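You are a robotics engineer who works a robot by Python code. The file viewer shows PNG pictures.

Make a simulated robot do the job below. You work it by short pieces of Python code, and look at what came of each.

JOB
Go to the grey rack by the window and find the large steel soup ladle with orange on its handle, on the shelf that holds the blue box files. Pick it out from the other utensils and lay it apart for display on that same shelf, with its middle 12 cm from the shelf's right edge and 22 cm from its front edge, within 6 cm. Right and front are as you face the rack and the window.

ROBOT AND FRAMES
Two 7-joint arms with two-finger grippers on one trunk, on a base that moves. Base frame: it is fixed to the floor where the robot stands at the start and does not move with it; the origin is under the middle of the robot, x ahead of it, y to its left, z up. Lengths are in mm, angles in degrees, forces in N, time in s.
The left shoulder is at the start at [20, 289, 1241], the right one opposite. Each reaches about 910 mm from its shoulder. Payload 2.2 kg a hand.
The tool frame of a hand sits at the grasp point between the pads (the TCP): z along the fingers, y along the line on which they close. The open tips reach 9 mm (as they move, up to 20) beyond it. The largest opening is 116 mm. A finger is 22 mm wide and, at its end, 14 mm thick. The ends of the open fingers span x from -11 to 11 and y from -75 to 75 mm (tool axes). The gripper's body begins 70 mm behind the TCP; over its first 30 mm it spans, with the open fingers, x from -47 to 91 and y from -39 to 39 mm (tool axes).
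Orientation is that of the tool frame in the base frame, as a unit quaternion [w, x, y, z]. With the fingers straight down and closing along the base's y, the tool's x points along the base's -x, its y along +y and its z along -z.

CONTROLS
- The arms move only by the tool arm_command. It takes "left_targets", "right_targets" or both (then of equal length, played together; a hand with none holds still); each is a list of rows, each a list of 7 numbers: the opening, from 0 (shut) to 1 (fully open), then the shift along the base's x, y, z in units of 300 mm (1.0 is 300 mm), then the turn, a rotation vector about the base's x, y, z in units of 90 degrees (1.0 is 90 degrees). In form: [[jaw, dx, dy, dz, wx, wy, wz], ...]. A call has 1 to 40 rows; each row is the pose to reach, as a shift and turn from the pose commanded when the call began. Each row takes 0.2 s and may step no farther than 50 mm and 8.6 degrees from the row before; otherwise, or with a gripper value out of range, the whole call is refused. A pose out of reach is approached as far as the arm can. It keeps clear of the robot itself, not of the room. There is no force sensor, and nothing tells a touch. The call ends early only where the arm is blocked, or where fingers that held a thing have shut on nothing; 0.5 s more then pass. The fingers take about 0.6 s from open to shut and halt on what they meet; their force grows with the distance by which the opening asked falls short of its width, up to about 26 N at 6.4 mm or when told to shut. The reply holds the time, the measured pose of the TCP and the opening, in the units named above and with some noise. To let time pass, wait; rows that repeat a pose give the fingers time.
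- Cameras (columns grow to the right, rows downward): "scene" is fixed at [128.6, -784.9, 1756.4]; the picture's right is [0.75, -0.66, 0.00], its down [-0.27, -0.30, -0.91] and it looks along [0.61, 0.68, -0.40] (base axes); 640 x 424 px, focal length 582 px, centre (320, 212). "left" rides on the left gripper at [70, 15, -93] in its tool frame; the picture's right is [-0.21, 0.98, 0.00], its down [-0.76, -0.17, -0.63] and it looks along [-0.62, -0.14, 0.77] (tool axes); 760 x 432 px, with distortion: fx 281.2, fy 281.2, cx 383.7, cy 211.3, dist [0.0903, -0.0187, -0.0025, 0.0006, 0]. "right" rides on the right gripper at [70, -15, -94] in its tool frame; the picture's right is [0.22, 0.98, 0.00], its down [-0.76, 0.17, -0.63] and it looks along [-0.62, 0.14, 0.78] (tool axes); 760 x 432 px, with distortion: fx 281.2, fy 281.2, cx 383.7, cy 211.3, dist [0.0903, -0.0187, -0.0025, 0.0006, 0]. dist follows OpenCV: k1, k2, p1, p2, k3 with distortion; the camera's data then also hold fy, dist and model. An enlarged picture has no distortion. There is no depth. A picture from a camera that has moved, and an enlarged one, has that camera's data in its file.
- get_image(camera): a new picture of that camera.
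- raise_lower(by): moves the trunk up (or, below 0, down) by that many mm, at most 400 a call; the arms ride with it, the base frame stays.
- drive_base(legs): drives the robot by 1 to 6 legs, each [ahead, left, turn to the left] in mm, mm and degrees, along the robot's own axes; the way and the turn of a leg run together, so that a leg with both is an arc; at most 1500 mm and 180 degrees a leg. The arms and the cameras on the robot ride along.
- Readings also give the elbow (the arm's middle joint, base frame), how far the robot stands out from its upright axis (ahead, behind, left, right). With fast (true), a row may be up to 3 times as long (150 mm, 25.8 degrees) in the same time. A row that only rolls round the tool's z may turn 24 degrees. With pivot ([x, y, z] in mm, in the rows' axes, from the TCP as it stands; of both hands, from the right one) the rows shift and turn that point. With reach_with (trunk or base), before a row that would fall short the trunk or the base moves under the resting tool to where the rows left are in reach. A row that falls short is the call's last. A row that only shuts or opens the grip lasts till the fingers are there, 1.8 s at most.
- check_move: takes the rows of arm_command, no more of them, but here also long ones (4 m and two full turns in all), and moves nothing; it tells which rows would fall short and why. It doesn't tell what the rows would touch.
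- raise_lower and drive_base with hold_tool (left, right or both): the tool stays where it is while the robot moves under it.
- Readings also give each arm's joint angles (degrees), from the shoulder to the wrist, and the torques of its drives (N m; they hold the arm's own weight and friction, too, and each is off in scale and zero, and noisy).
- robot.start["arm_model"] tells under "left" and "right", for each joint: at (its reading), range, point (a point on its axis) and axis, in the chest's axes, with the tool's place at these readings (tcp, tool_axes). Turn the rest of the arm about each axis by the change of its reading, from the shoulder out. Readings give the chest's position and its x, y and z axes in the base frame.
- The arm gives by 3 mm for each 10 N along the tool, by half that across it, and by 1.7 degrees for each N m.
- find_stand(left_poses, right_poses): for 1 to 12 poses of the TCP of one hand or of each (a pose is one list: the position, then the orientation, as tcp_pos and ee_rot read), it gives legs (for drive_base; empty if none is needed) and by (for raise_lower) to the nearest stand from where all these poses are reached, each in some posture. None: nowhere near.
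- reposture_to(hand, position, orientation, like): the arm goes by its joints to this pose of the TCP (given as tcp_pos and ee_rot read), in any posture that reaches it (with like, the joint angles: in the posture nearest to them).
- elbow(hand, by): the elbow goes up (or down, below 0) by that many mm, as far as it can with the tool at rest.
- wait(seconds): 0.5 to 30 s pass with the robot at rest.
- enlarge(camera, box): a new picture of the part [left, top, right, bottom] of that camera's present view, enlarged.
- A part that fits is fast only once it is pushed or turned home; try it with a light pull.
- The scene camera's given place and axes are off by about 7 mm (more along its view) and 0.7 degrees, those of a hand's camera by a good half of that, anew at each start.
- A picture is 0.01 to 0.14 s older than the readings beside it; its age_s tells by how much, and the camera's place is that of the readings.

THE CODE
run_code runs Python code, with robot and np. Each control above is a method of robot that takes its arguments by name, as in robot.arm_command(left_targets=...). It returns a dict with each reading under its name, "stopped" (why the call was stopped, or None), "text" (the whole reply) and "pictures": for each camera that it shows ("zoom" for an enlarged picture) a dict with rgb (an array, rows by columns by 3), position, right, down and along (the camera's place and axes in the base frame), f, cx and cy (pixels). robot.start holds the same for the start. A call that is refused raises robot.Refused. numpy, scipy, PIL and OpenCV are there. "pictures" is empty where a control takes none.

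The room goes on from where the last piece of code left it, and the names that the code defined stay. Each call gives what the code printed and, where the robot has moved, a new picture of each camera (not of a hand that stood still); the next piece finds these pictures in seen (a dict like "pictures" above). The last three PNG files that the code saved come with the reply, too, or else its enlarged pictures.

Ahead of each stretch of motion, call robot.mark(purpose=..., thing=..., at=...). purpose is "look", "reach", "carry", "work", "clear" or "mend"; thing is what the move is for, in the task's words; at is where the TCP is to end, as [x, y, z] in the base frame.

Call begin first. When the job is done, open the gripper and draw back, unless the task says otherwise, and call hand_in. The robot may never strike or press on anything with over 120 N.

Request:
begin()

```text
The code runs in /workdir/runs/start0.
clock: 0.0
left_tcp_pos: [396.9, 56.4, 1458.6]
left_ee_rot: [0.0, 0.0, 1.0, 0.0]
left_width: 114.5
left_joint angles: [160.0, 3.8, 52.5, 69.2, -18.5, -100.5, 46.8]
left_joint torques: [15.85, 3.91, 1.36, -7.56, 0.01, 0.05, 0.19]
left_elbow: [163.5, 288.5, 1576.0]
right_tcp_pos: [370.5, -297.5, 1522.8]
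right_ee_rot: [-0.001, -0.001, 1.0, 0.001]
right_width: 114.4
right_joint angles: [170.0, 25.6, 42.1, 72.7, -28.4, -114.3, 29.5]
right_joint torques: [8.4, -6.45, 5.23, -4.96, 0.01, -0.04, 0.06]
right_elbow: [101.7, -426.9, 1568.3]
trunk travel left (down, up): [-384.0, 106.0]
robot x, y, heading: [-1.1, 3.2, -0.0]
stands out: [452.0, 306.0, 367.0, 513.0]
chest position: [3.0, -1.5, 1241.1]
chest axes: [[1.0, 0.0, -0.0028], [0.0, 1.0, 0.0015], [0.0028, -0.0015, 1.0]]
at 0 s; pictures: scene, right, left
```

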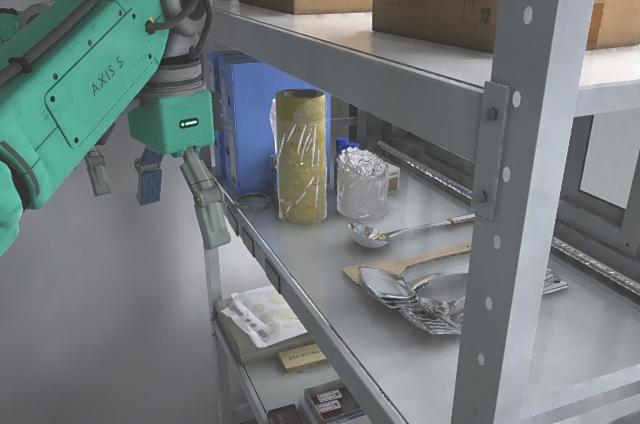

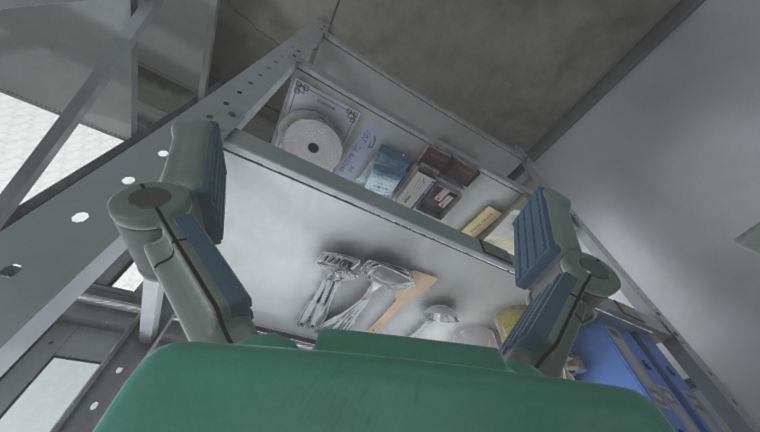

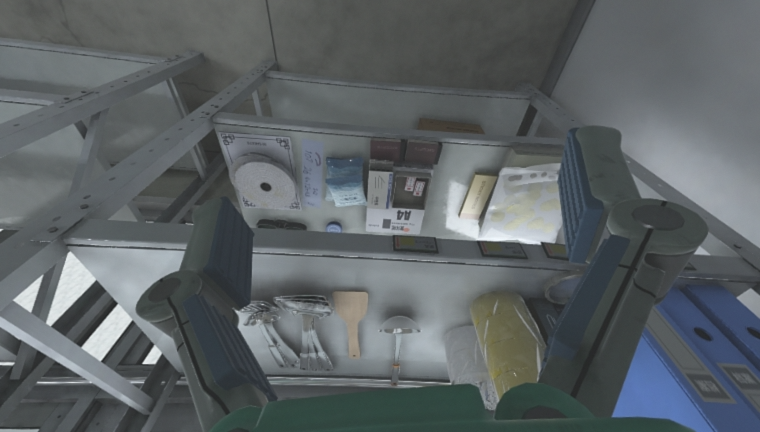

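```python
from PIL import Image
s=robot.start
print(s.keys())
for k,p in s['pictures'].items():
    print(k,{a:(b if a!='rgb' else b.shape) for a,b in p.items()})
print(s['arm_model'])
z1=robot.enlarge(camera='scene',box=[320,170,600,355])
z2=robot.enlarge(camera='left',box=[220,260,460,400])
z3=robot.enlarge(camera='right',box=[270,225,490,350])
for z in (z1,z2,z3):
    print({a:(b if a!='rgb' else b.shape) for a,b in z['pictures']['zoom'].items()})
```

```text
dict_keys(['stopped', 'text', 'clock', 'left_tcp_pos', 'left_ee_rot', 'left_width', 'left_joint angles', 'left_joint torques', 'left_elbow', 'right_tcp_pos', 'right_ee_rot', 'right_width', 'right_joint angles', 'right_joint torques', 'right_elbow', 'trunk travel left (down, up)', 'robot x, y, heading', 'stands out', 'chest position', 'chest axes', 'pictures', 'arm_model'])
scene {'position': array([ 128.6, -784.9, 1756.4]), 'right': array([ 0.7474, -0.6644,  0.    ]), 'down': array([-0.2682, -0.3018, -0.9149]), 'along': array([ 0.6078,  0.6838, -0.4038]), 'f': 582.5, 'cx': 320.0, 'cy': 212.0, 'age_s': 0.087, 'rgb': (424, 640, 3)}
right {'position': array([ 299.4, -312.8, 1615.6]), 'right': array([-0.2152,  0.9766,  0.0019]), 'down': array([0.7568, 0.1656, 0.6324]), 'along': array([ 0.6171,  0.1376, -0.7747]), 'f': 281.2, 'cx': 383.7, 'cy': 211.3, 'fy': 281.2, 'dist': array([ 0.0903, -0.0187, -0.0025,  0.0006,  0.    ]), 'model': 'radial', 'age_s': 0.024, 'rgb': (432, 760, 3)}
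left {'position': array([ 325.6,   70.4, 1553.1]), 'right': array([0.2127, 0.9771, 0.0012]), 'down': array([ 0.7567, -0.1655,  0.6325]), 'along': array([ 0.6182, -0.1336, -0.7746]), 'f': 281.2, 'cx': 383.7, 'cy': 211.3, 'fy': 281.2, 'dist': array([ 0.0903, -0.0187, -0.0025,  0.0006,  0.    ]), 'model': 'radial', 'age_s': 0.026, 'rgb': (432, 760, 3)}
{'left': {'at': [159.97, 3.82, 52.52, 69.19, -18.49, -100.47, 46.76], 'range': [[-66.0, 170.0], [-23.0, 147.0], [-147.0, 147.0], [2.0, 144.0], [-164.0, 164.0], [-115.0, 115.0], [-172.0, 172.0]], 'point': [[16.5, 217.5, 0.8], [16.5, 290.5, 0.6], [53.5, 297.9, 103.1], [158.4, 290.5, 337.3], [234.0, 224.3, 386.7], [387.6, 60.6, 429.5], [388.0, 60.5, 374.5]], 'axis': [[0.0, -1.0, 0.0015], [-0.9405, 0.0005, 0.3398], [-0.3391, -0.0681, -0.9383], [0.7325, 0.6067, -0.3087], [-0.6722, 0.7162, -0.1877], [-0.7287, -0.6848, -0.0029], [-0.0063, 0.0025, 1.0]], 'slides': [False, False, False, False, False, False, False], 'tcp': [388.9, 60.1, 221.9], 'tool_axes': [[-1.0, 0.0004, -0.0063], [0.0004, 1.0, -0.0025], [0.0063, -0.0025, -1.0]]}, 'right': {'at': [169.96, 25.59, 42.1, 72.71, -28.42, -114.27, 29.47], 'range': [[-66.0, 170.0], [-23.0, 147.0], [-147.0, 147.0], [2.0, 144.0], [-164.0, 164.0], [-115.0, 115.0], [-172.0, 172.0]], 'point': [[16.5, -213.8, 1.4], [16.5, -286.7, 1.5], [33.4, -333.7, 98.6], [97.2, -424.5, 330.1], [179.7, -394.7, 399.7], [360.5, -291.9, 494.4], [360.8, -292.0, 439.4]], 'axis': [[0.0, -1.0, 0.0015], [0.9852, -0.0003, -0.1715], [0.1547, -0.4306, 0.8892], [-0.6054, 0.6699, 0.4297], [0.7914, 0.4496, 0.4142], [0.4924, -0.8704, 0.0039], [0.0049, -0.0017, -1.0]], 'slides': [False, False, False, False, False, False, False], 'tcp': [361.5, -292.3, 286.7], 'tool_axes': [[-1.0, -0.0006, -0.0049], [-0.0005, 1.0, -0.0017], [0.0049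, -0.0017, -1.0]]}}
{'position': array([ 128.6, -784.9, 1756.4]), 'right': array([ 0.7474, -0.6644,  0.    ]), 'down': array([-0.2682, -0.3018, -0.9149]), 'along': array([ 0.6078,  0.6838, -0.4038]), 'f': 1331.3, 'cx': 0.0, 'cy': 96.6, 'age_s': 0.087, 'rgb': (424, 640, 3)}
{'position': array([ 325.6,   70.4, 1553.1]), 'right': array([0.2127, 0.9771, 0.0012]), 'down': array([ 0.7567, -0.1655,  0.6325]), 'along': array([ 0.6182, -0.1336, -0.7746]), 'f': 902.7, 'cx': 514.3, 'cy': -153.1, 'age_s': 0.026, 'rgb': (434, 760, 3)}
{'position': array([ 299.4, -312.8, 1615.6]), 'right': array([-0.2152,  0.9766,  0.0019]), 'down': array([0.7568, 0.1656, 0.6324]), 'along': array([ 0.6171,  0.1376, -0.7747]), 'f': 983.9, 'cx': 392.7, 'cy': -45.6, 'age_s': 0.024, 'rgb': (434, 760, 3)}
at 0 s; pictures: 002_zoom.png, 003_zoom.png, 004_zoom.png
```

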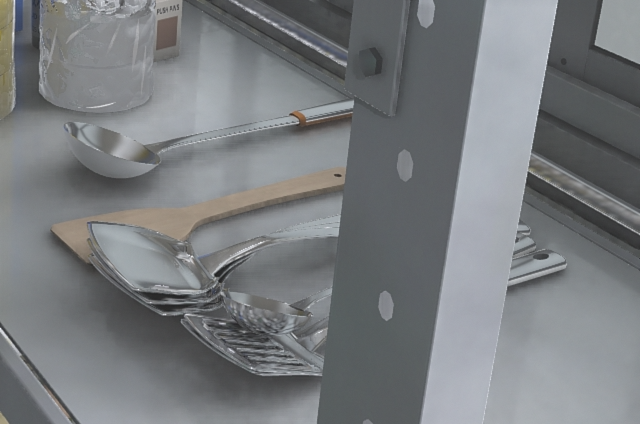

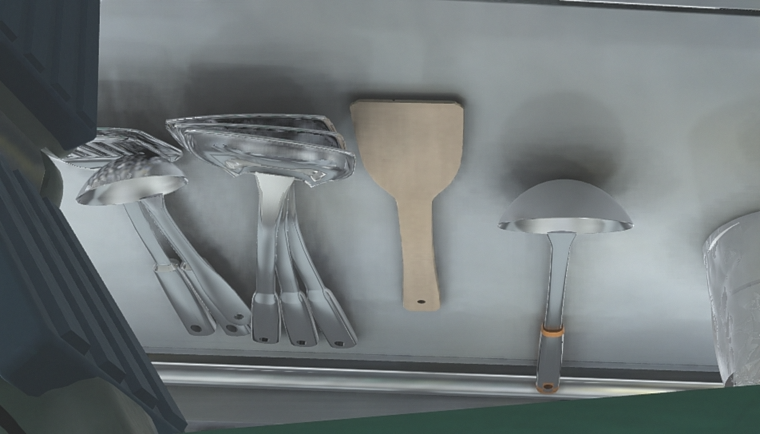

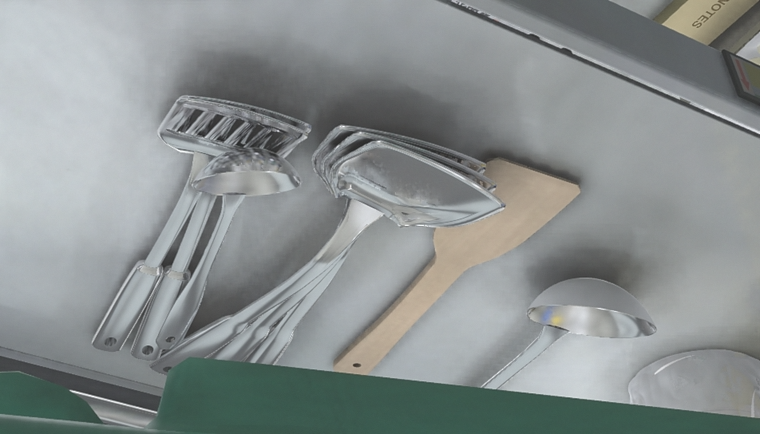

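```python
import cv2
def ray(p,u,v):
    if 'dist' in p and p['dist'] is not None:
        K=np.array([[p['f'],0,p['cx']],[0,p.get('fy',p['f']),p['cy']],[0,0,1]])
        x,y=cv2.undistortPointsIter(np.array([[[u,v]]],float),K,np.array(p['dist'],float),None,None,(3,100,1e-9))[0,0]
    else:
        x=(u-p['cx'])/p['f'];y=(v-p['cy'])/p['f']
    d=x*np.array(p['right'])+y*np.array(p['down'])+np.array(p['along'])
    return np.array(p['position'],float),d/np.linalg.norm(d)
def tri(*rs):
    A=np.zeros((3,3));b=np.zeros(3)
    for o,d in rs:
        M=np.eye(3)-np.outer(d,d);A+=M;b+=M@o
    X=np.linalg.solve(A,b)
    return X.round(1),[round(float(np.linalg.norm(np.cross(X-o,d))),1) for o,d in rs]
def onz(r,z):
    o,d=r;return (o+d*(z-o[2])/d[2]).round(1)
def proj(p,X):
    X=np.array(X,float)-p['position']
    c=np.array([X@p['right'],X@p['down'],X@p['along']])
    x,y=c[0]/c[2],c[1]/c[2]
    if 'dist' in p and p['dist'] is not None:
        k1,k2,p1,p2,k3=p['dist'];r2=x*x+y*y;g=1+k1*r2+k2*r2*r2+k3*r2**3
        x,y=x*g+2*p1*x*y+p2*(r2+2*x*x),y*g+p1*(r2+2*y*y)+2*p2*x*y
    return np.array([p['cx']+p['f']*x,p['cy']+p['f']*y]).round(1)
S0,R0,L0=[s['pictures'][k] for k in('scene','right','left')]
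Z1,Z2,Z3=[z['pictures']['zoom'] for z in(z1,z2,z3)]
print('band',tri(ray(Z1,299,118),ray(Z2,552,333)))
print('neck',tri(ray(Z1,156,148),ray(Z2,561,234),ray(Z3,556,329)))
print('spat hole',tri(ray(Z1,338,175),ray(Z2,421,301),ray(Z3,357,365)))
print('spat corner',tri(ray(Z1,52,228),ray(Z2,462,103),ray(Z3,580,187)))
for k,p in s['pictures'].items():
    Image.fromarray(p['rgb']).resize((p['rgb'].shape[1]*2,p['rgb'].shape[0]*2),Image.LANCZOS).save(f'{k}_big.png')
```

```text
band (array([1160.1,  -76.9, 1200. ]), [2.9, 2.9])
neck (array([ 986. ,  -34.1, 1201.8]), [5.8, 3.4, 8.8])
spat hole (array([1082.5, -174.6, 1195.9]), [3.1, 3.6, 6.2])
spat corner (array([ 816.9,  -70.4, 1194.5]), [4.9, 2.3, 6.9])
at 0 s; pictures: scene_big.png, right_big.png, left_big.png
```

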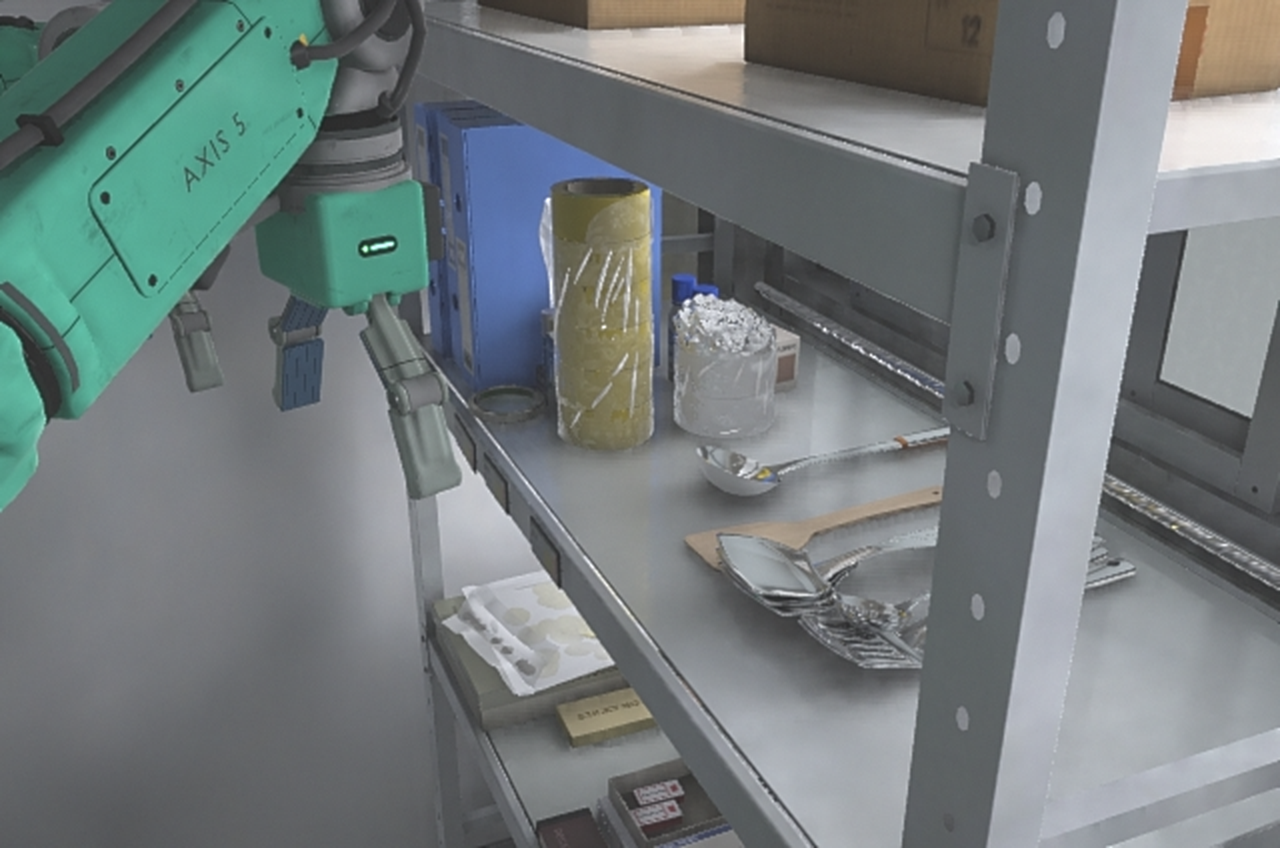

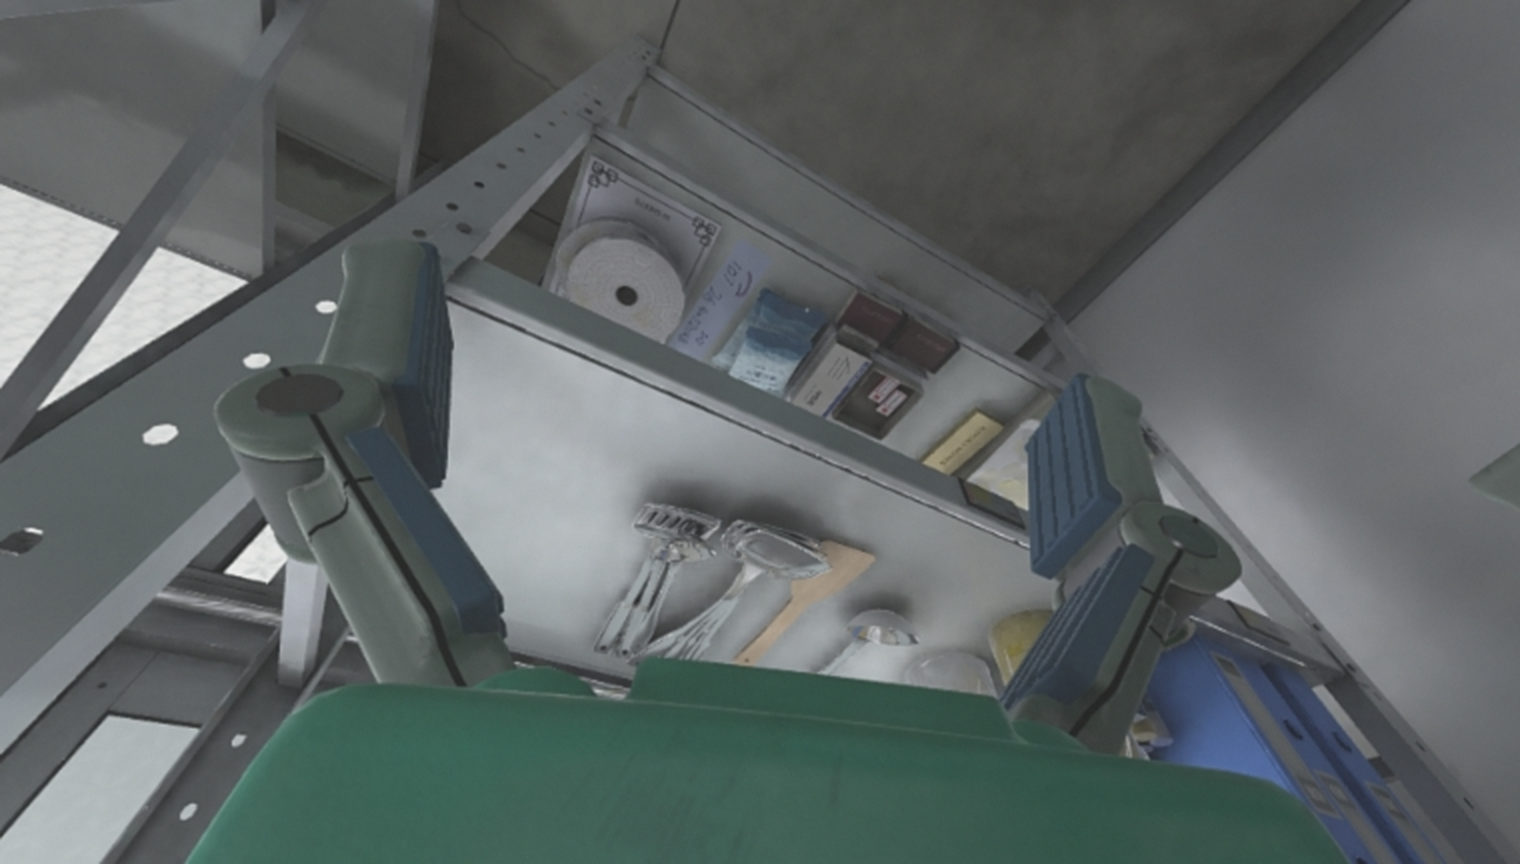

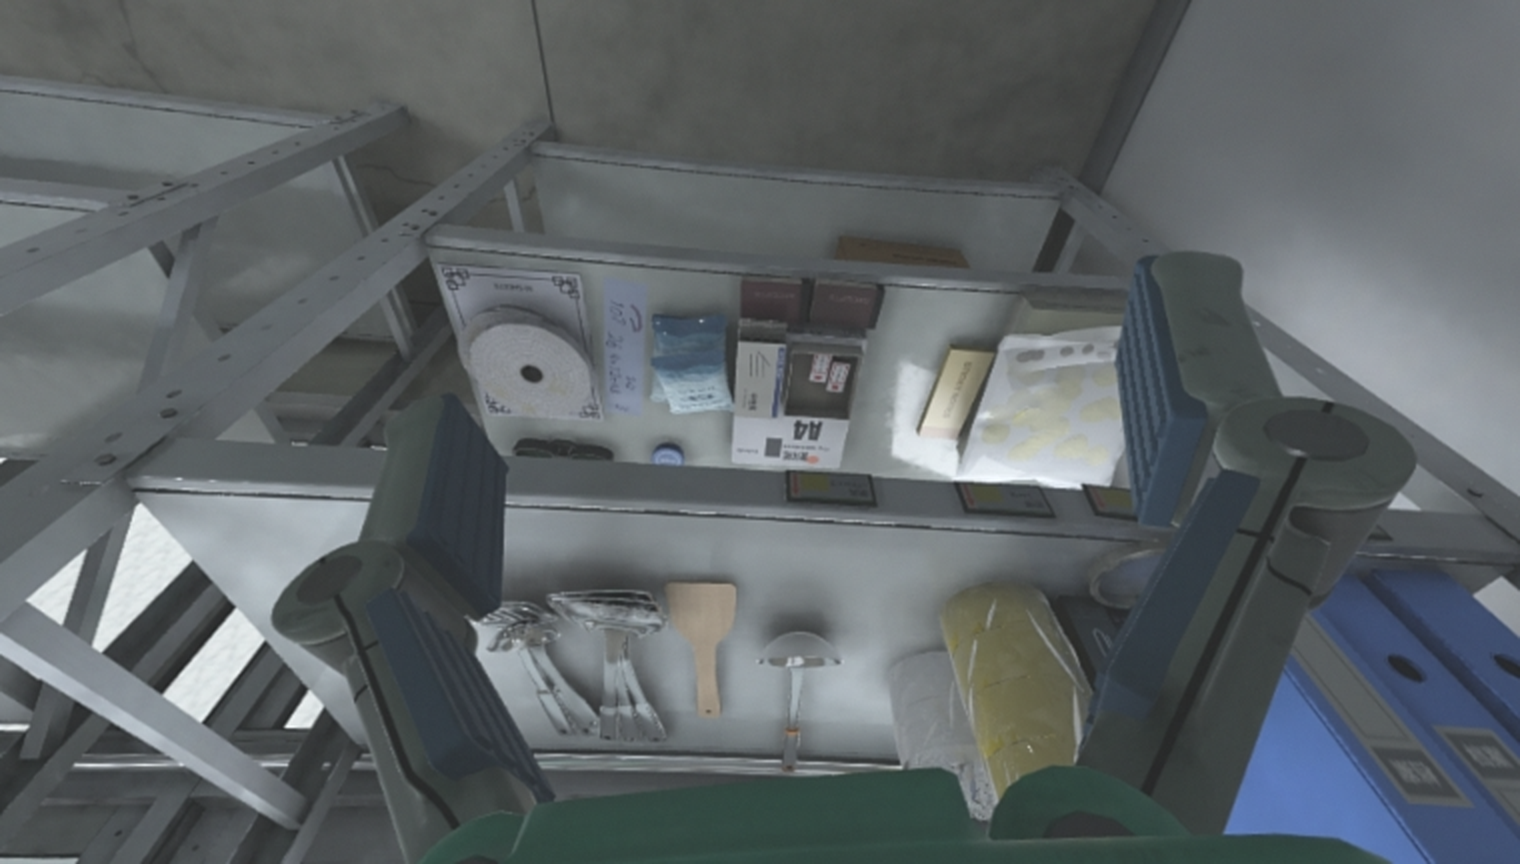

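```python
def projN(p,X):
    X=X-p['position']
    c0,c1,c2=X@p['right'],X@p['down'],X@p['along']
    c2=np.where(c2<1,1,c2)
    x,y=c0/c2,c1/c2
    if 'dist' in p and p['dist'] is not None:
        k1,k2,p1,p2,k3=p['dist'];r2=x*x+y*y;bad=r2>3.5;g=1+k1*r2+k2*r2*r2+k3*r2**3
        x,y=x*g+2*p1*x*y+p2*(r2+2*x*x),y*g+p1*(r2+2*y*y)+2*p2*x*y
        x=np.where(bad,99,x)
    return p['cx']+p['f']*x,p['cy']+p['f']*y
def ortho(p,z,xr=(400,1400),yr=(-900,500),sc=1.0,name=None):
    xs=np.arange(xr[1],xr[0],-1/sc);ys=np.arange(yr[1],yr[0],-1/sc)
    Y,X=np.meshgrid(ys,xs)
    P=np.stack([X,Y,np.full_like(X,z)],-1)
    u,v=projN(p,P)
    im=cv2.remap(p['rgb'],u.astype('f4'),v.astype('f4'),cv2.INTER_LINEAR)
    for x in range(int(np.ceil(xr[0]/100))*100,xr[1],100):
        r=int((xr[1]-x)*sc);cv2.line(im,(0,r),(im.shape[1],r),(255,255,0),1);cv2.putText(im,str(x),(2,r-2),0,.45,(255,0,0),1)
    for y in range(int(np.ceil(yr[0]/100))*100,yr[1],100):
        c=int((yr[1]-y)*sc);cv2.line(im,(c,0),(c,im.shape[0]),(255,255,0),1);cv2.putText(im,str(y),(c+2,12),0,.45,(255,0,0),1)
    if name: Image.fromarray(im).save(name)
    return im
for n,p in (('s',S0),('l',L0),('r',R0)): ortho(p,1190,name=f'o_{n}.png')
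```

```text
at 0 s; pictures: o_s.png, o_l.png, o_r.png
```

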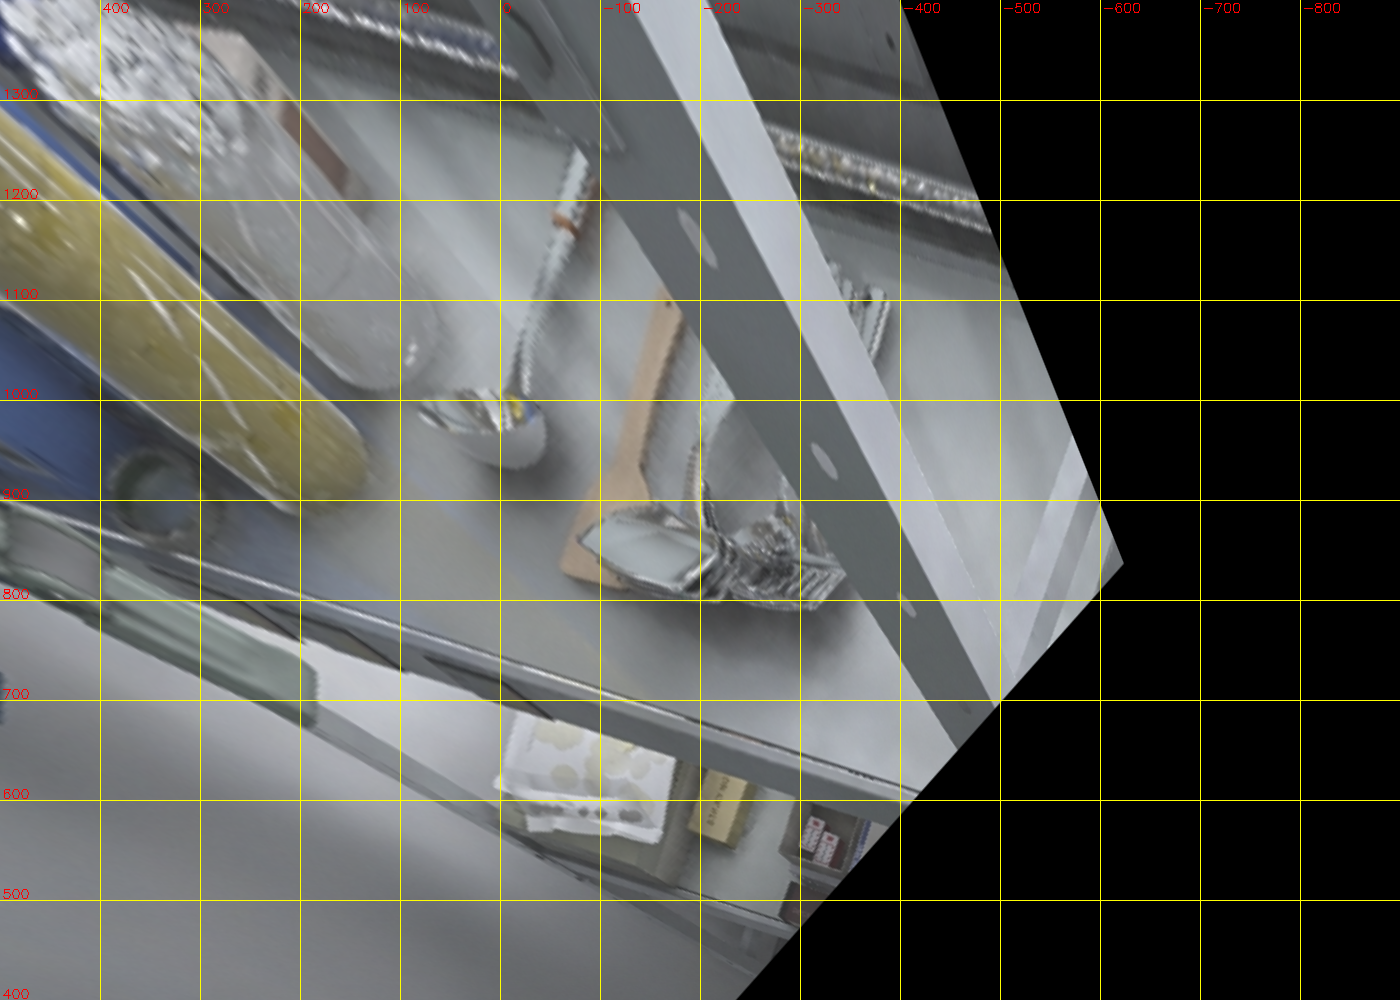

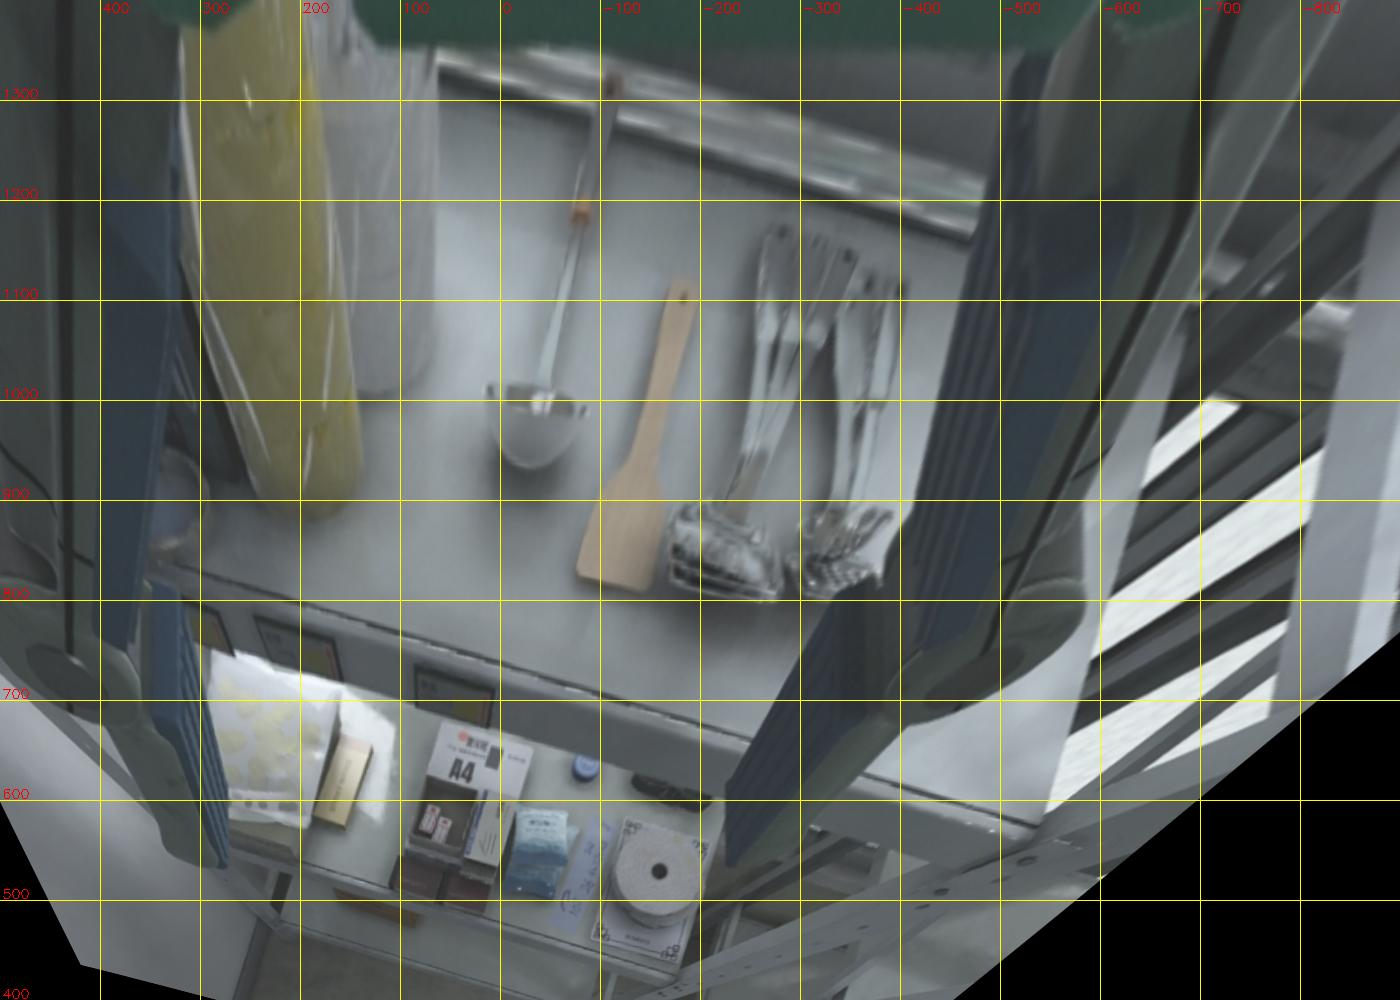

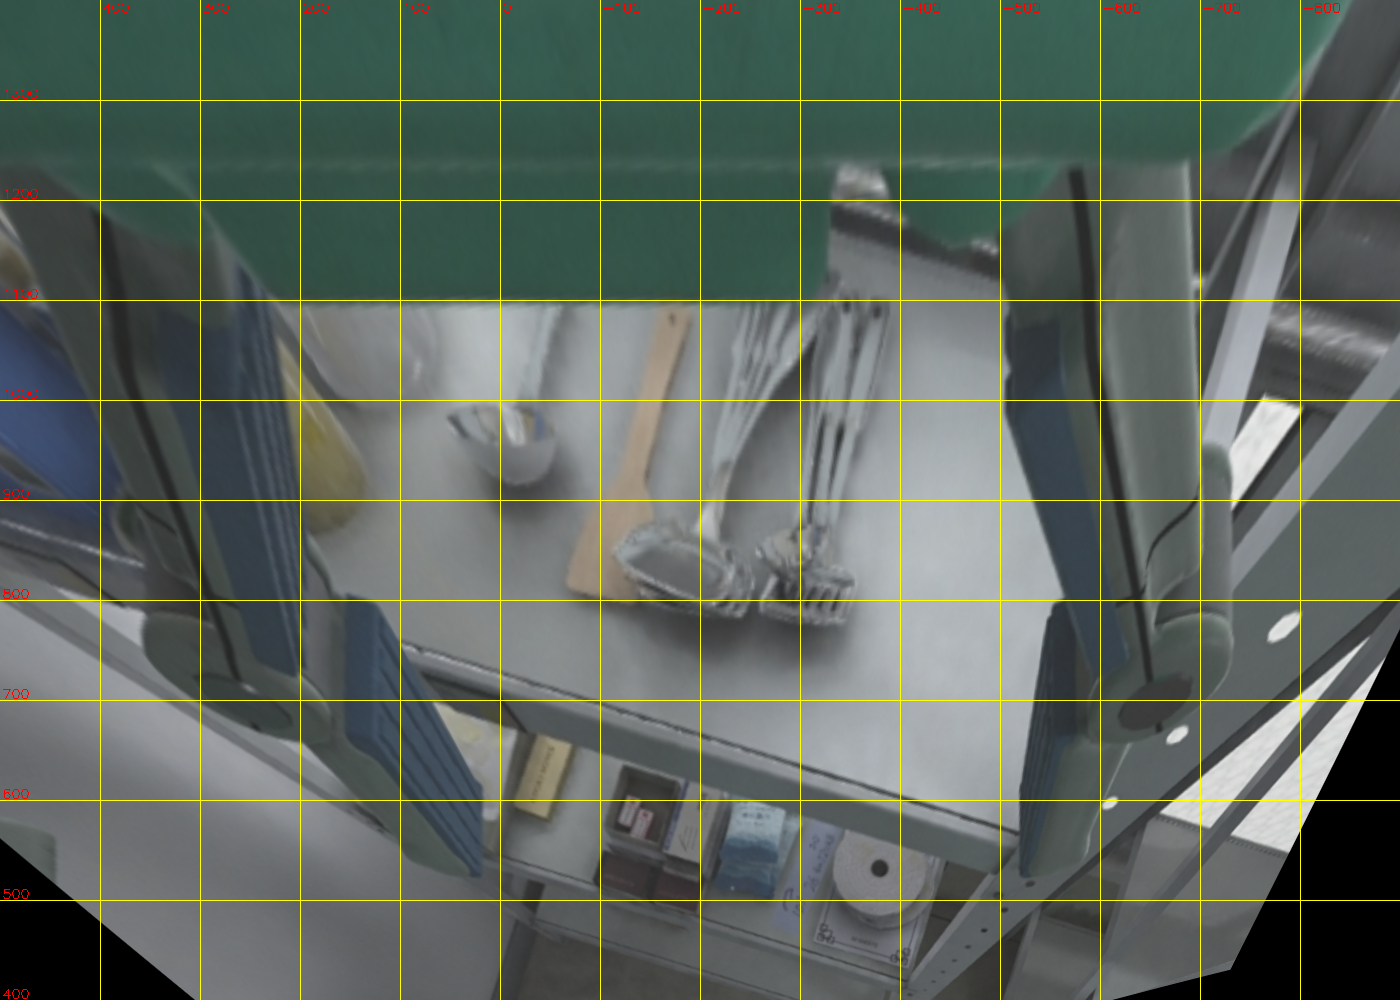

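```python
a=np.radians(-17.3)
D=np.array([np.cos(a),np.sin(a),0]);Lh=np.array([-np.sin(a),np.cos(a),0]);C=np.array([571,-540,0.])
def rk(X): X=np.array(X,float)-C; return np.array([X@D,X@Lh,X[2]]).round(1)
def bs(d,l,z): return C+d*D+l*Lh+np.array([0,0,z])
def onplane(r,n,P):
    o,d=r;return o+d*((P-o)@n)/(d@n)
for nm,(u,v) in dict(top1=(470,34),top2=(965,177),bot1=(440,86),bot2=(950,322),postL1=(985,150),postL2=(905,830),postM1=(1100,130),postM2=(990,830),low1=(800,830),low2=(520,475)).items():
    print(nm,rk(onplane(ray(S0,u/2,v/2),D,C)))
print('left post',rk(onplane(ray(S0,412/2,520/2),D,C)),rk(onplane(ray(L0,1480/2,492/2),D,C)))
print('wall floor',rk(onz(ray(L0,1160/2,5/2),0)),rk(onz(ray(L0,1085/2,170/2),0)),rk(onz(ray(R0,1370/2,5/2),0)))
print('post feet',rk(onz(ray(L0,540/2,120/2),0)),rk(onz(ray(L0,400/2,103/2),0)),rk(onz(ray(L0,1055/2,168/2),0)))
print('robot',rk([0,0,0]),rk(s['left_tcp_pos']),rk(s['right_tcp_pos']))
print(rk([1160.1,  -76.9, 1200. ]),rk([ 986. ,  -34.1, 1201.8]))
z4=robot.enlarge(camera='scene',box=[340,185,480,278])
z5=robot.enlarge(camera='left',box=[325,305,475,391])
z6=robot.enlarge(camera='left',box=[20,200,220,400])
Z4,Z5,Z6=[z['pictures']['zoom'] for z in(z4,z5,z6)]
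```

```text
top1 [   0.   820.8 1642.6]
top2 [  -0.    52.5 1646.3]
bot1 [  -0.   949.5 1576.5]
bot2 [  -0.    51.6 1577.9]
postL1 [   0.    41.4 1660.3]
postL2 [  -0.    40.9 1276.4]
postM1 [   0.   -22.5 1678.8]
postM2 [  -0.   -22.4 1330.2]
low1 [  -0.   145.3 1187.6]
low2 [  -0.   724.5 1193.9]
left post [   0.  1305.5  850.6] [  -0.  1332.  1082.5]
wall floor [-365.4 1354.8   -0. ] [ -43.5 1352.     0. ] [-853.6 1355.6    0. ]
post feet [-43.4  -7.3   0. ] [ -40.5 -322.1    0. ] [ -43.9 1276.     0. ]
robot [-705.8  345.8    0. ] [-343.6  517.6 1458.6] [-263.5  171.9 1522.8]
[ 424.7  617.3 1200. ] [ 245.8  606.4 1201.8]
at 0 s; pictures: 005_zoom.png, 006_zoom.png, 007_zoom.png
```

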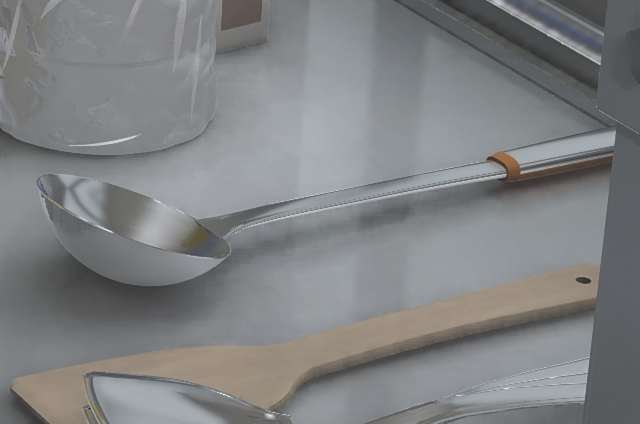

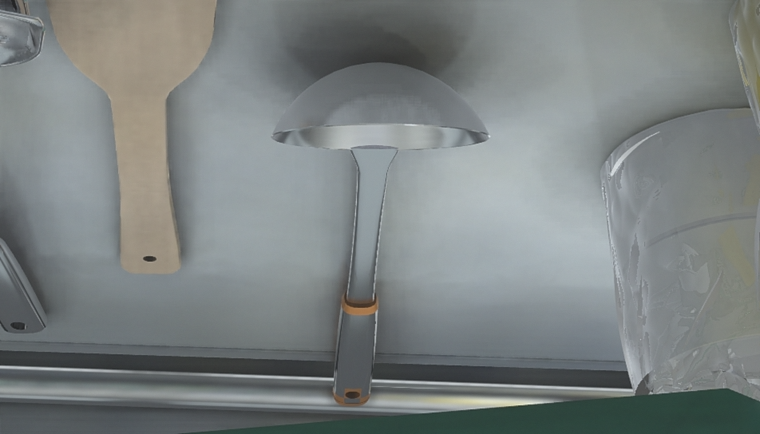

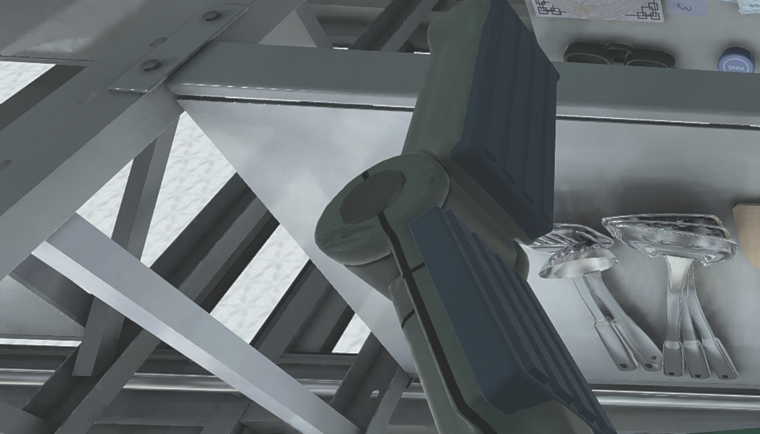

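```python
for z in (1180,1190):
    print(z,'right edge',rk(onz(ray(Z6,185,112),z)),rk(onz(ray(Z6,300,249),z)),rk(onz(ray(Z6,406,374),z)))
    print('back edge',rk(onz(ray(Z5,250,358),z)),rk(onz(ray(Z5,500,367),z)), rk(onz(ray(Z4,500,57),z)))
print('band',[ (rk(t[0]),t[1]) for t in [tri(ray(Z4,503,156),ray(Z5,360,310))]])
print('neck',[ (rk(t[0]),t[1]) for t in [tri(ray(Z4,211,229),ray(Z5,374,149))]])
print('hole',[ (rk(t[0]),t[1]) for t in [tri(ray(Z4,583,280),ray(Z5,149,259))]])
print('corner',[ (rk(t[0]),t[1]) for t in [tri(ray(Z1,52,228),ray(Z2,462,103))]])
print('front rim',[ (rk(t[0]),t[1]) for t in [tri(ray(Z4,42,192),ray(Z5,381,124))]])
for z in (1190,1200,1210): print('end',rk(onz(ray(Z5,351,404),z)))
# rim circle fit
from scipy.optimize import least_squares
pts4=[(37,181),(47,175),(80,177),(130,189),(180,210),(215,232),(231,250),(220,258),(180,255),(130,241),(80,220),(48,198)]
pts5=[(271,138),(290,131),(330,126),(381,124),(430,126),(470,131),(491,137),(470,144),(430,149),(330,149),(290,144)]
def res(q):
    c=q[:3];n=np.array([q[3],q[4],1.]);n/=np.linalg.norm(n);e1=np.cross(n,Lh);e1/=np.linalg.norm(e1);e2=np.cross(n,e1)
    t=np.linspace(0,2*np.pi,3000);P=c+q[5]*(np.outer(np.cos(t),e1)+np.outer(np.sin(t),e2))
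    out=[]
    for p,pts,dz in((Z4,pts4,q[6]),(Z5,pts5,-q[6])):
        u,v=projN(p,P+[0,0,dz])
        out+=[np.min(np.hypot(u-a_,v-b_)) for a_,b_ in pts]
    return out
r=least_squares(res,[950,-22,1228,.6,-.2,48,0],diff_step=1e-3)
print(rk(r.x[:3]),r.x[3:],r.cost)
from scipy.spatial.transform import Rotation as Ro
def Rtool(yaw,tilt):
    return Ro.from_euler('z',yaw,degrees=True)*Ro.from_euler('y',-tilt,degrees=True)*Ro.from_quat([0,1,0,0])
def q_(R): x,y,z,w=R.as_quat();return [w,x,y,z]
def R_(q): return Ro.from_quat([q[1],q[2],q[3],q[0]])
print(Rtool(-17.3,15).as_matrix())
for tilt in(0,15,25):
    Rt=Rtool(-15,tilt)
    poses=[list(bs(*p))+q_(Rt) for p in[(350,612,1195),(350,612,1290),(220,120,1290),(220,120,1195)]]
    print(tilt,robot.find_stand(right_poses=[[float(x) for x in p] for p in poses])['text'])
```

```text
1180 right edge [  31.3  -14.2 1180. ] [ 241.5  -12.2 1180. ] [ 548.8   -8.  1180. ]
back edge [ 556.4  565.2 1180. ] [ 556.8  723.5 1180. ] [ 533.4  771.  1180. ]
1190 right edge [ 1.93e+01 -2.00e-01  1.19e+03] [ 223.9    1.8 1190. ] [ 522.9    5.9 1190. ]
back edge [ 530.3  563.7 1190. ] [ 530.8  717.8 1190. ] [ 518.   751.2 1190. ]
band [(array([ 422.5,  618. , 1203.5]), [1.0, 1.0])]
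neck [(array([ 245.6,  604.5, 1203.9]), [0.5, 0.5])]
hole [(array([ 381.9,  499.5, 1198. ]), [1.3, 1.3])]
corner [(array([  99.3,  520.6, 1195.1]), [0.9, 0.9])]
front rim [(array([ 149.5,  594.4, 1245. ]), [0.8, 0.8])]
end [ 596.1  632.9 1190. ]
end [ 568.2  629.5 1200. ]
end [ 540.4  626.1 1210. ]
[ 203.   597.8 1220.4] [ 0.58127677 -0.15133084 73.28343652 -0.38903827] 388.501021208956
[[-9.22228114e-01  2.97374874e-01  2.47110278e-01]
 [ 2.87242071e-01  9.54760800e-01 -7.69662809e-02]
 [-2.58819045e-01  6.93889390e-18 -9.65925826e-01]]
0 legs: [[375.0, 150.0, 0.0], [0.0, 0.0, 30.0]]
by: 100.0
15 legs: [[375.0, 150.0, 0.0], [0.0, 0.0, 30.0]]
by: 0.0
25 legs: [[450.0, 225.0, 0.0]]
by: 100.0
at 0 s; pictures: scene
```

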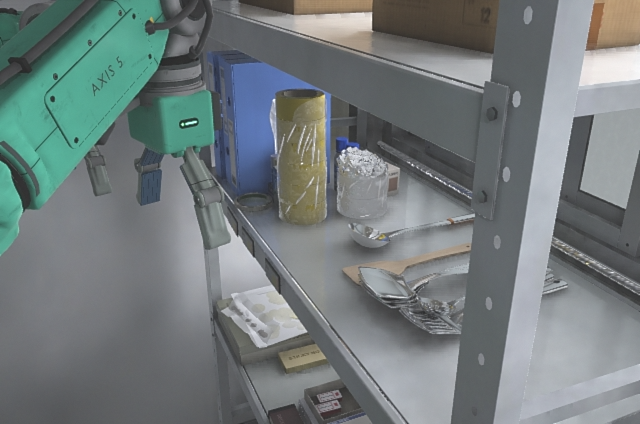

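```python
np.set_printoptions(suppress=True,linewidth=160)
def T(*rs): t=tri(*rs);return rk(t[0]),t[1]
print('turner',T(ray(Z1,88,223),ray(Z3,505,207),ray(Z2,354,172)))
print('skimmer',T(ray(Z1,222,292),ray(Z2,188,180),ray(Z3,302,185)))
A0=bs(245.6,604.5,1204);A1=bs(422.5,618,1203.5);ax=(A1-A0)/np.linalg.norm(A1-A0);nl=np.cross([0,0,1],ax)
print('yaw',np.degrees(np.arctan2(ax[1],ax[0])))
for uv in [(240,217),(280,205),(330,195),(380,185),(430,176),(480,167),(560,144),(610,134)]:
    print(rk(onplane(ray(Z4,*uv),nl,A0)))
print('tower',rk(onz(ray(S0,302,223),1190)),rk(onz(ray(S0,326,216),1190)),'cups',rk(onz(ray(S0,362,218),1190)),rk(onz(ray(S0,387,209),1190)))
M=s['arm_model']['right']
def fk(q,M=M):
    R=np.eye(3);t=np.zeros(3);pts=[]
    for i in range(7):
        p=np.array(M['point'][i]);axx=np.array(M['axis'][i]);axx=axx/np.linalg.norm(axx)
        pts.append(R@p+t)
        Ri=Ro.from_rotvec(axx*np.radians(q[i]-M['at'][i])).as_matrix()
        t=t+R@(p-Ri@p);R=R@Ri
    return R@np.array(M['tcp'])+t,R@np.array(M['tool_axes']).T,pts
def ik(q,p,Rm,M=M):
    q=np.array(q,float);lo,hi=np.array(M['range']).T
    for it in range(60):
        P,R,_=fk(q,M);e=np.r_[p-P,300*Ro.from_matrix(Rm@R.T).as_rotvec()]
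        if np.linalg.norm(e)<.2:break
        J=np.zeros((6,7))
        for i in range(7):
            d=q.copy();d[i]+=.01;P2,R2,_=fk(d,M);J[:,i]=np.r_[P2-P,300*Ro.from_matrix(R2@R.T).as_rotvec()]/.01
        for k in range(3):
            dq=J.T@np.linalg.solve(J@J.T+.01*np.eye(6),e)
            bad=((q>=hi-.01)&(dq>0))|((q<=lo+.01)&(dq<0))
            if not bad.any():break
            J[:,bad]=0
        q=np.clip(q+dq*min(1,5/np.abs(dq).max()),lo,hi)
    return q,np.linalg.norm(e)
def sim(bd,bl,head,cz,way,q=None):
    B=bs(bd,bl,cz-4)+[8,-4,0];Rb=Ro.from_euler('z',head,degrees=True)
    q=np.array(M['at']) if q is None else q
    for (d,l,z,yaw,tilt) in way:
        p=Rb.inv().apply(bs(d,l,z)-B);R1=Rb.inv()*Rtool(yaw,tilt)
        P0,R0_,_=fk(q);R0_=Ro.from_matrix(R0_);rv=(R1*R0_.inv()).as_rotvec()
        for t in np.linspace(.1,1,10): q,e=ik(q,P0+(p-P0)*t,(Ro.from_rotvec(rv*t)*R0_).as_matrix())
        pts=fk(q)[2]
        print((d,l,z),q.round(0),round(e,1),'sh',rk(Rb.apply(pts[1])+B).round(0),'el',rk(Rb.apply(pts[3])+B).round(0),'wr',rk(Rb.apply(pts[5])+B).round(0))
way=[(100,593,1275,-13,20),(335,611,1265,-13,20),(335,611,1213,-13,20),(325,600,1295,-13,20),(300,360,1295,-15,20),(220,130,1285,-17,20),(205,120,1213,-17,20),(170,125,1280,-17,20),(-60,200,1280,-17,20)]
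for st in [(-470,683,15,1241),(-470,683,15,1170),(-400,720,0,1170)]:
    print(st);sim(*st,way)
def row(p0,R0,p,R,jaw): return [float(jaw)]+[float(x) for x in (np.array(p)-p0)/300]+[float(x) for x in np.degrees((R*R0.inv()).as_rotvec())/90]
bd,bl,head,cz=-470,683,15,1170
Rb=Ro.from_euler('z',head,degrees=True)
rows=[row(np.array(s['right_tcp_pos']),R_(s['right_ee_rot']),Rb.inv().apply(bs(d,l,z+1241-cz)-bs(bd,bl,0)),Rb.inv()*Rtool(y,t),1) for d,l,z,y,t in way]
print(robot.check_move(right_targets=rows))
```

```text
turner (array([  95.5,  455. , 1238.7]), [3.9, 9.2, 9.9])
skimmer (array([ 151.1,  341.2, 1223. ]), [1.2, 5.0, 4.4])
yaw -12.935971318670534
[ 261.9  605.7 1205.9]
[ 285.1  607.5 1206.8]
[ 314.8  609.8 1205.4]
[ 345.1  612.1 1203.8]
[ 376.1  614.5 1201.7]
[ 407.9  616.9 1199.6]
[ 459.6  620.8 1201. ]
[ 493.2  623.4 1199.4]
tower [ 115.4  763.7 1190. ] [ 182.5  776.6 1190. ] cups [ 254.8  731.4 1190. ] [ 335.4  753.1 1190. ]
(-470, 683, 15, 1241)
(100, 593, 1275) [169.  47.  30. 117. -65. -76.  71.] 0.0 sh [-294.  448. 1238.] el [ -95.  275. 1491.] wr [  29.  588. 1470.]
(335, 611, 1265) [138.  37.  35.  66. -61. -73.  41.] 0.1 sh [-294.  448. 1238.] el [   1.  394. 1447.] wr [ 264.  606. 1460.]
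(335, 611, 1213) [136.  39.  34.  72. -64. -67.  44.] 0.0 sh [-294.  448. 1238.] el [   9.  386. 1433.] wr [ 264.  606. 1408.]
(325, 600, 1295) [141.  37.  35.  66. -61. -76.  40.] 0.1 sh [-294.  448. 1238.] el [  -8.  385. 1458.] wr [ 254.  595. 1490.]
(300, 360, 1295) [166.  63.  23.  77. -75. -85.  28.] 0.0 sh [-294.  448. 1238.] el [ -66.  216. 1405.] wr [ 229.  357. 1490.]
(220, 130, 1285) [ 123.   94.  105.   74. -111. -115.    3.] 0.1 sh [-294.  448. 1238.] el [ -98.  140. 1250.] wr [ 149.  130. 1480.]
(205, 120, 1213) [ 120.  104.   99.   83. -106. -106.    6.] 0.1 sh [-294.  448. 1238.] el [-143.  116. 1216.] wr [ 134.  120. 1408.]
(170, 125, 1280) [ 104.  102.  121.   84. -103. -115.    7.] 0.0 sh [-294.  448. 1238.] el [-145.  114. 1242.] wr [  99.  125. 1475.]
(-60, 200, 1280) [  96.  133.  136.  125.  -71. -115.   28.] 0.0 sh [-294.  448. 1238.] el [-342.   86. 1237.] wr [-131.  200. 1475.]
(-470, 683, 15, 1170)
(100, 593, 1275) [170.  45.  36. 108. -60. -85.  66.] 0.0 sh [-294.  448. 1168.] el [-104.  280. 1430.] wr [  29.  588. 1470.]
(335, 611, 1265) [138.  33.  39.  55. -59. -82.  35.] 0.0 sh [-294.  448. 1168.] el [  -5.  415. 1389.] wr [ 264.  606. 1460.]
(335, 611, 1213) [138.  36.  37.  64. -62. -76.  39.] 0.0 sh [-294.  448. 1168.] el [   1.  397. 1378.] wr [ 264.  606. 1408.]
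(325, 600, 1295) [141.  33.  39.  54. -59. -86.  34.] 0.1 sh [-294.  448. 1168.] el [ -14.  411. 1399.] wr [ 254.  595. 1490.]
(300, 360, 1295) [163.  57.  29.  66. -71. -91.  23.] 0.0 sh [-294.  448. 1168.] el [ -62.  244. 1363.] wr [ 229.  357. 1490.]
(220, 130, 1285) [ 170.   81.   58.   59. -109. -115.   -2.] 16.9 sh [-294.  448. 1168.] el [ -78.  164. 1248.] wr [ 164.  128. 1480.]
(205, 120, 1213) [ 170.   94.   62.   71. -116. -115.   -1.] 27.6 sh [-294.  448. 1168.] el [ -86.  148. 1169.] wr [ 155.  117. 1403.]
(170, 125, 1280) [ 170.   83.   61.   60. -112. -115.   -3.] 65.6 sh [-294.  448. 1168.] el [ -80.  160. 1235.] wr [ 155.  116. 1472.]
(-60, 200, 1280) [  84.  133.  147.  116.  -66. -115.   25.] 17.4 sh [-294.  448. 1168.] el [-341.   89. 1217.] wr [-130.  191. 1459.]
(-400, 720, 0, 1170)
(100, 593, 1275) [169.  32.  38. 108. -49. -73.  58.] 0.0 sh [-290.  450. 1168.] el [-159.  308. 1477.] wr [  29.  588. 1470.]
(335, 611, 1265) [137.  20.  40.  57. -49. -77.  32.] 0.0 sh [-290.  450. 1168.] el [ -17.  427. 1409.] wr [ 264.  606. 1460.]
(335, 611, 1213) [137.  22.  38.  65. -51. -70.  36.] 0.0 sh [-290.  450. 1168.] el [ -13.  413. 1402.] wr [ 264.  606. 1408.]
(325, 600, 1295) [140.  20.  40.  55. -48. -81.  31.] 0.1 sh [-290.  450. 1168.] el [ -27.  422. 1419.] wr [ 254.  595. 1490.]
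(300, 360, 1295) [154.  44.  31.  67. -57. -83.  19.] 0.0 sh [-290.  450. 1168.] el [ -82.  262. 1402.] wr [ 229.  357. 1490.]
(220, 130, 1285) [170.  69.  34.  64. -80. -99.   2.] 0.0 sh [-290.  450. 1168.] el [-142.  148. 1311.] wr [ 149.  130. 1480.]
(205, 120, 1213) [ 170.   83.   42.   76.  -93. -103.    6.] 0.1 sh [-290.  450. 1168.] el [-151.  117. 1228.] wr [ 134.  120. 1408.]
(170, 125, 1280) [ 170.   80.   51.   75.  -93. -112.    6.] 0.1 sh [-290.  450. 1168.] el [-152.  122. 1250.] wr [  99.  125. 1475.]
(-60, 200, 1280) [ 170.   97.   71.  119.  -79. -115.   42.] 164.6 sh [-290.  450. 1168.] el [-174.  104. 1154.] wr [ -59.  246. 1437.]
{'stopped': None, 'text': 'right hand would fall short: row 6, 7, 8, 9 (row 6: joint 1, 6 at its end (1 is at the shoulder); short by 39.0 mm and 0.0 degrees; another posture of the arm reaches the last pose; with reach_with the robot looks for a place from which the rows are in reach)', 'right hand would fall short': 'row 6, 7, 8, 9 (row 6: joint 1, 6 at its end (1 is at the shoulder); short by 39.0 mm and 0.0 degrees; another posture of the arm reaches the last pose; with reach_with the robot looks for a place from which the rows are in reach)', 'pictures': {}}
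at 0 s; pictures: scene
```

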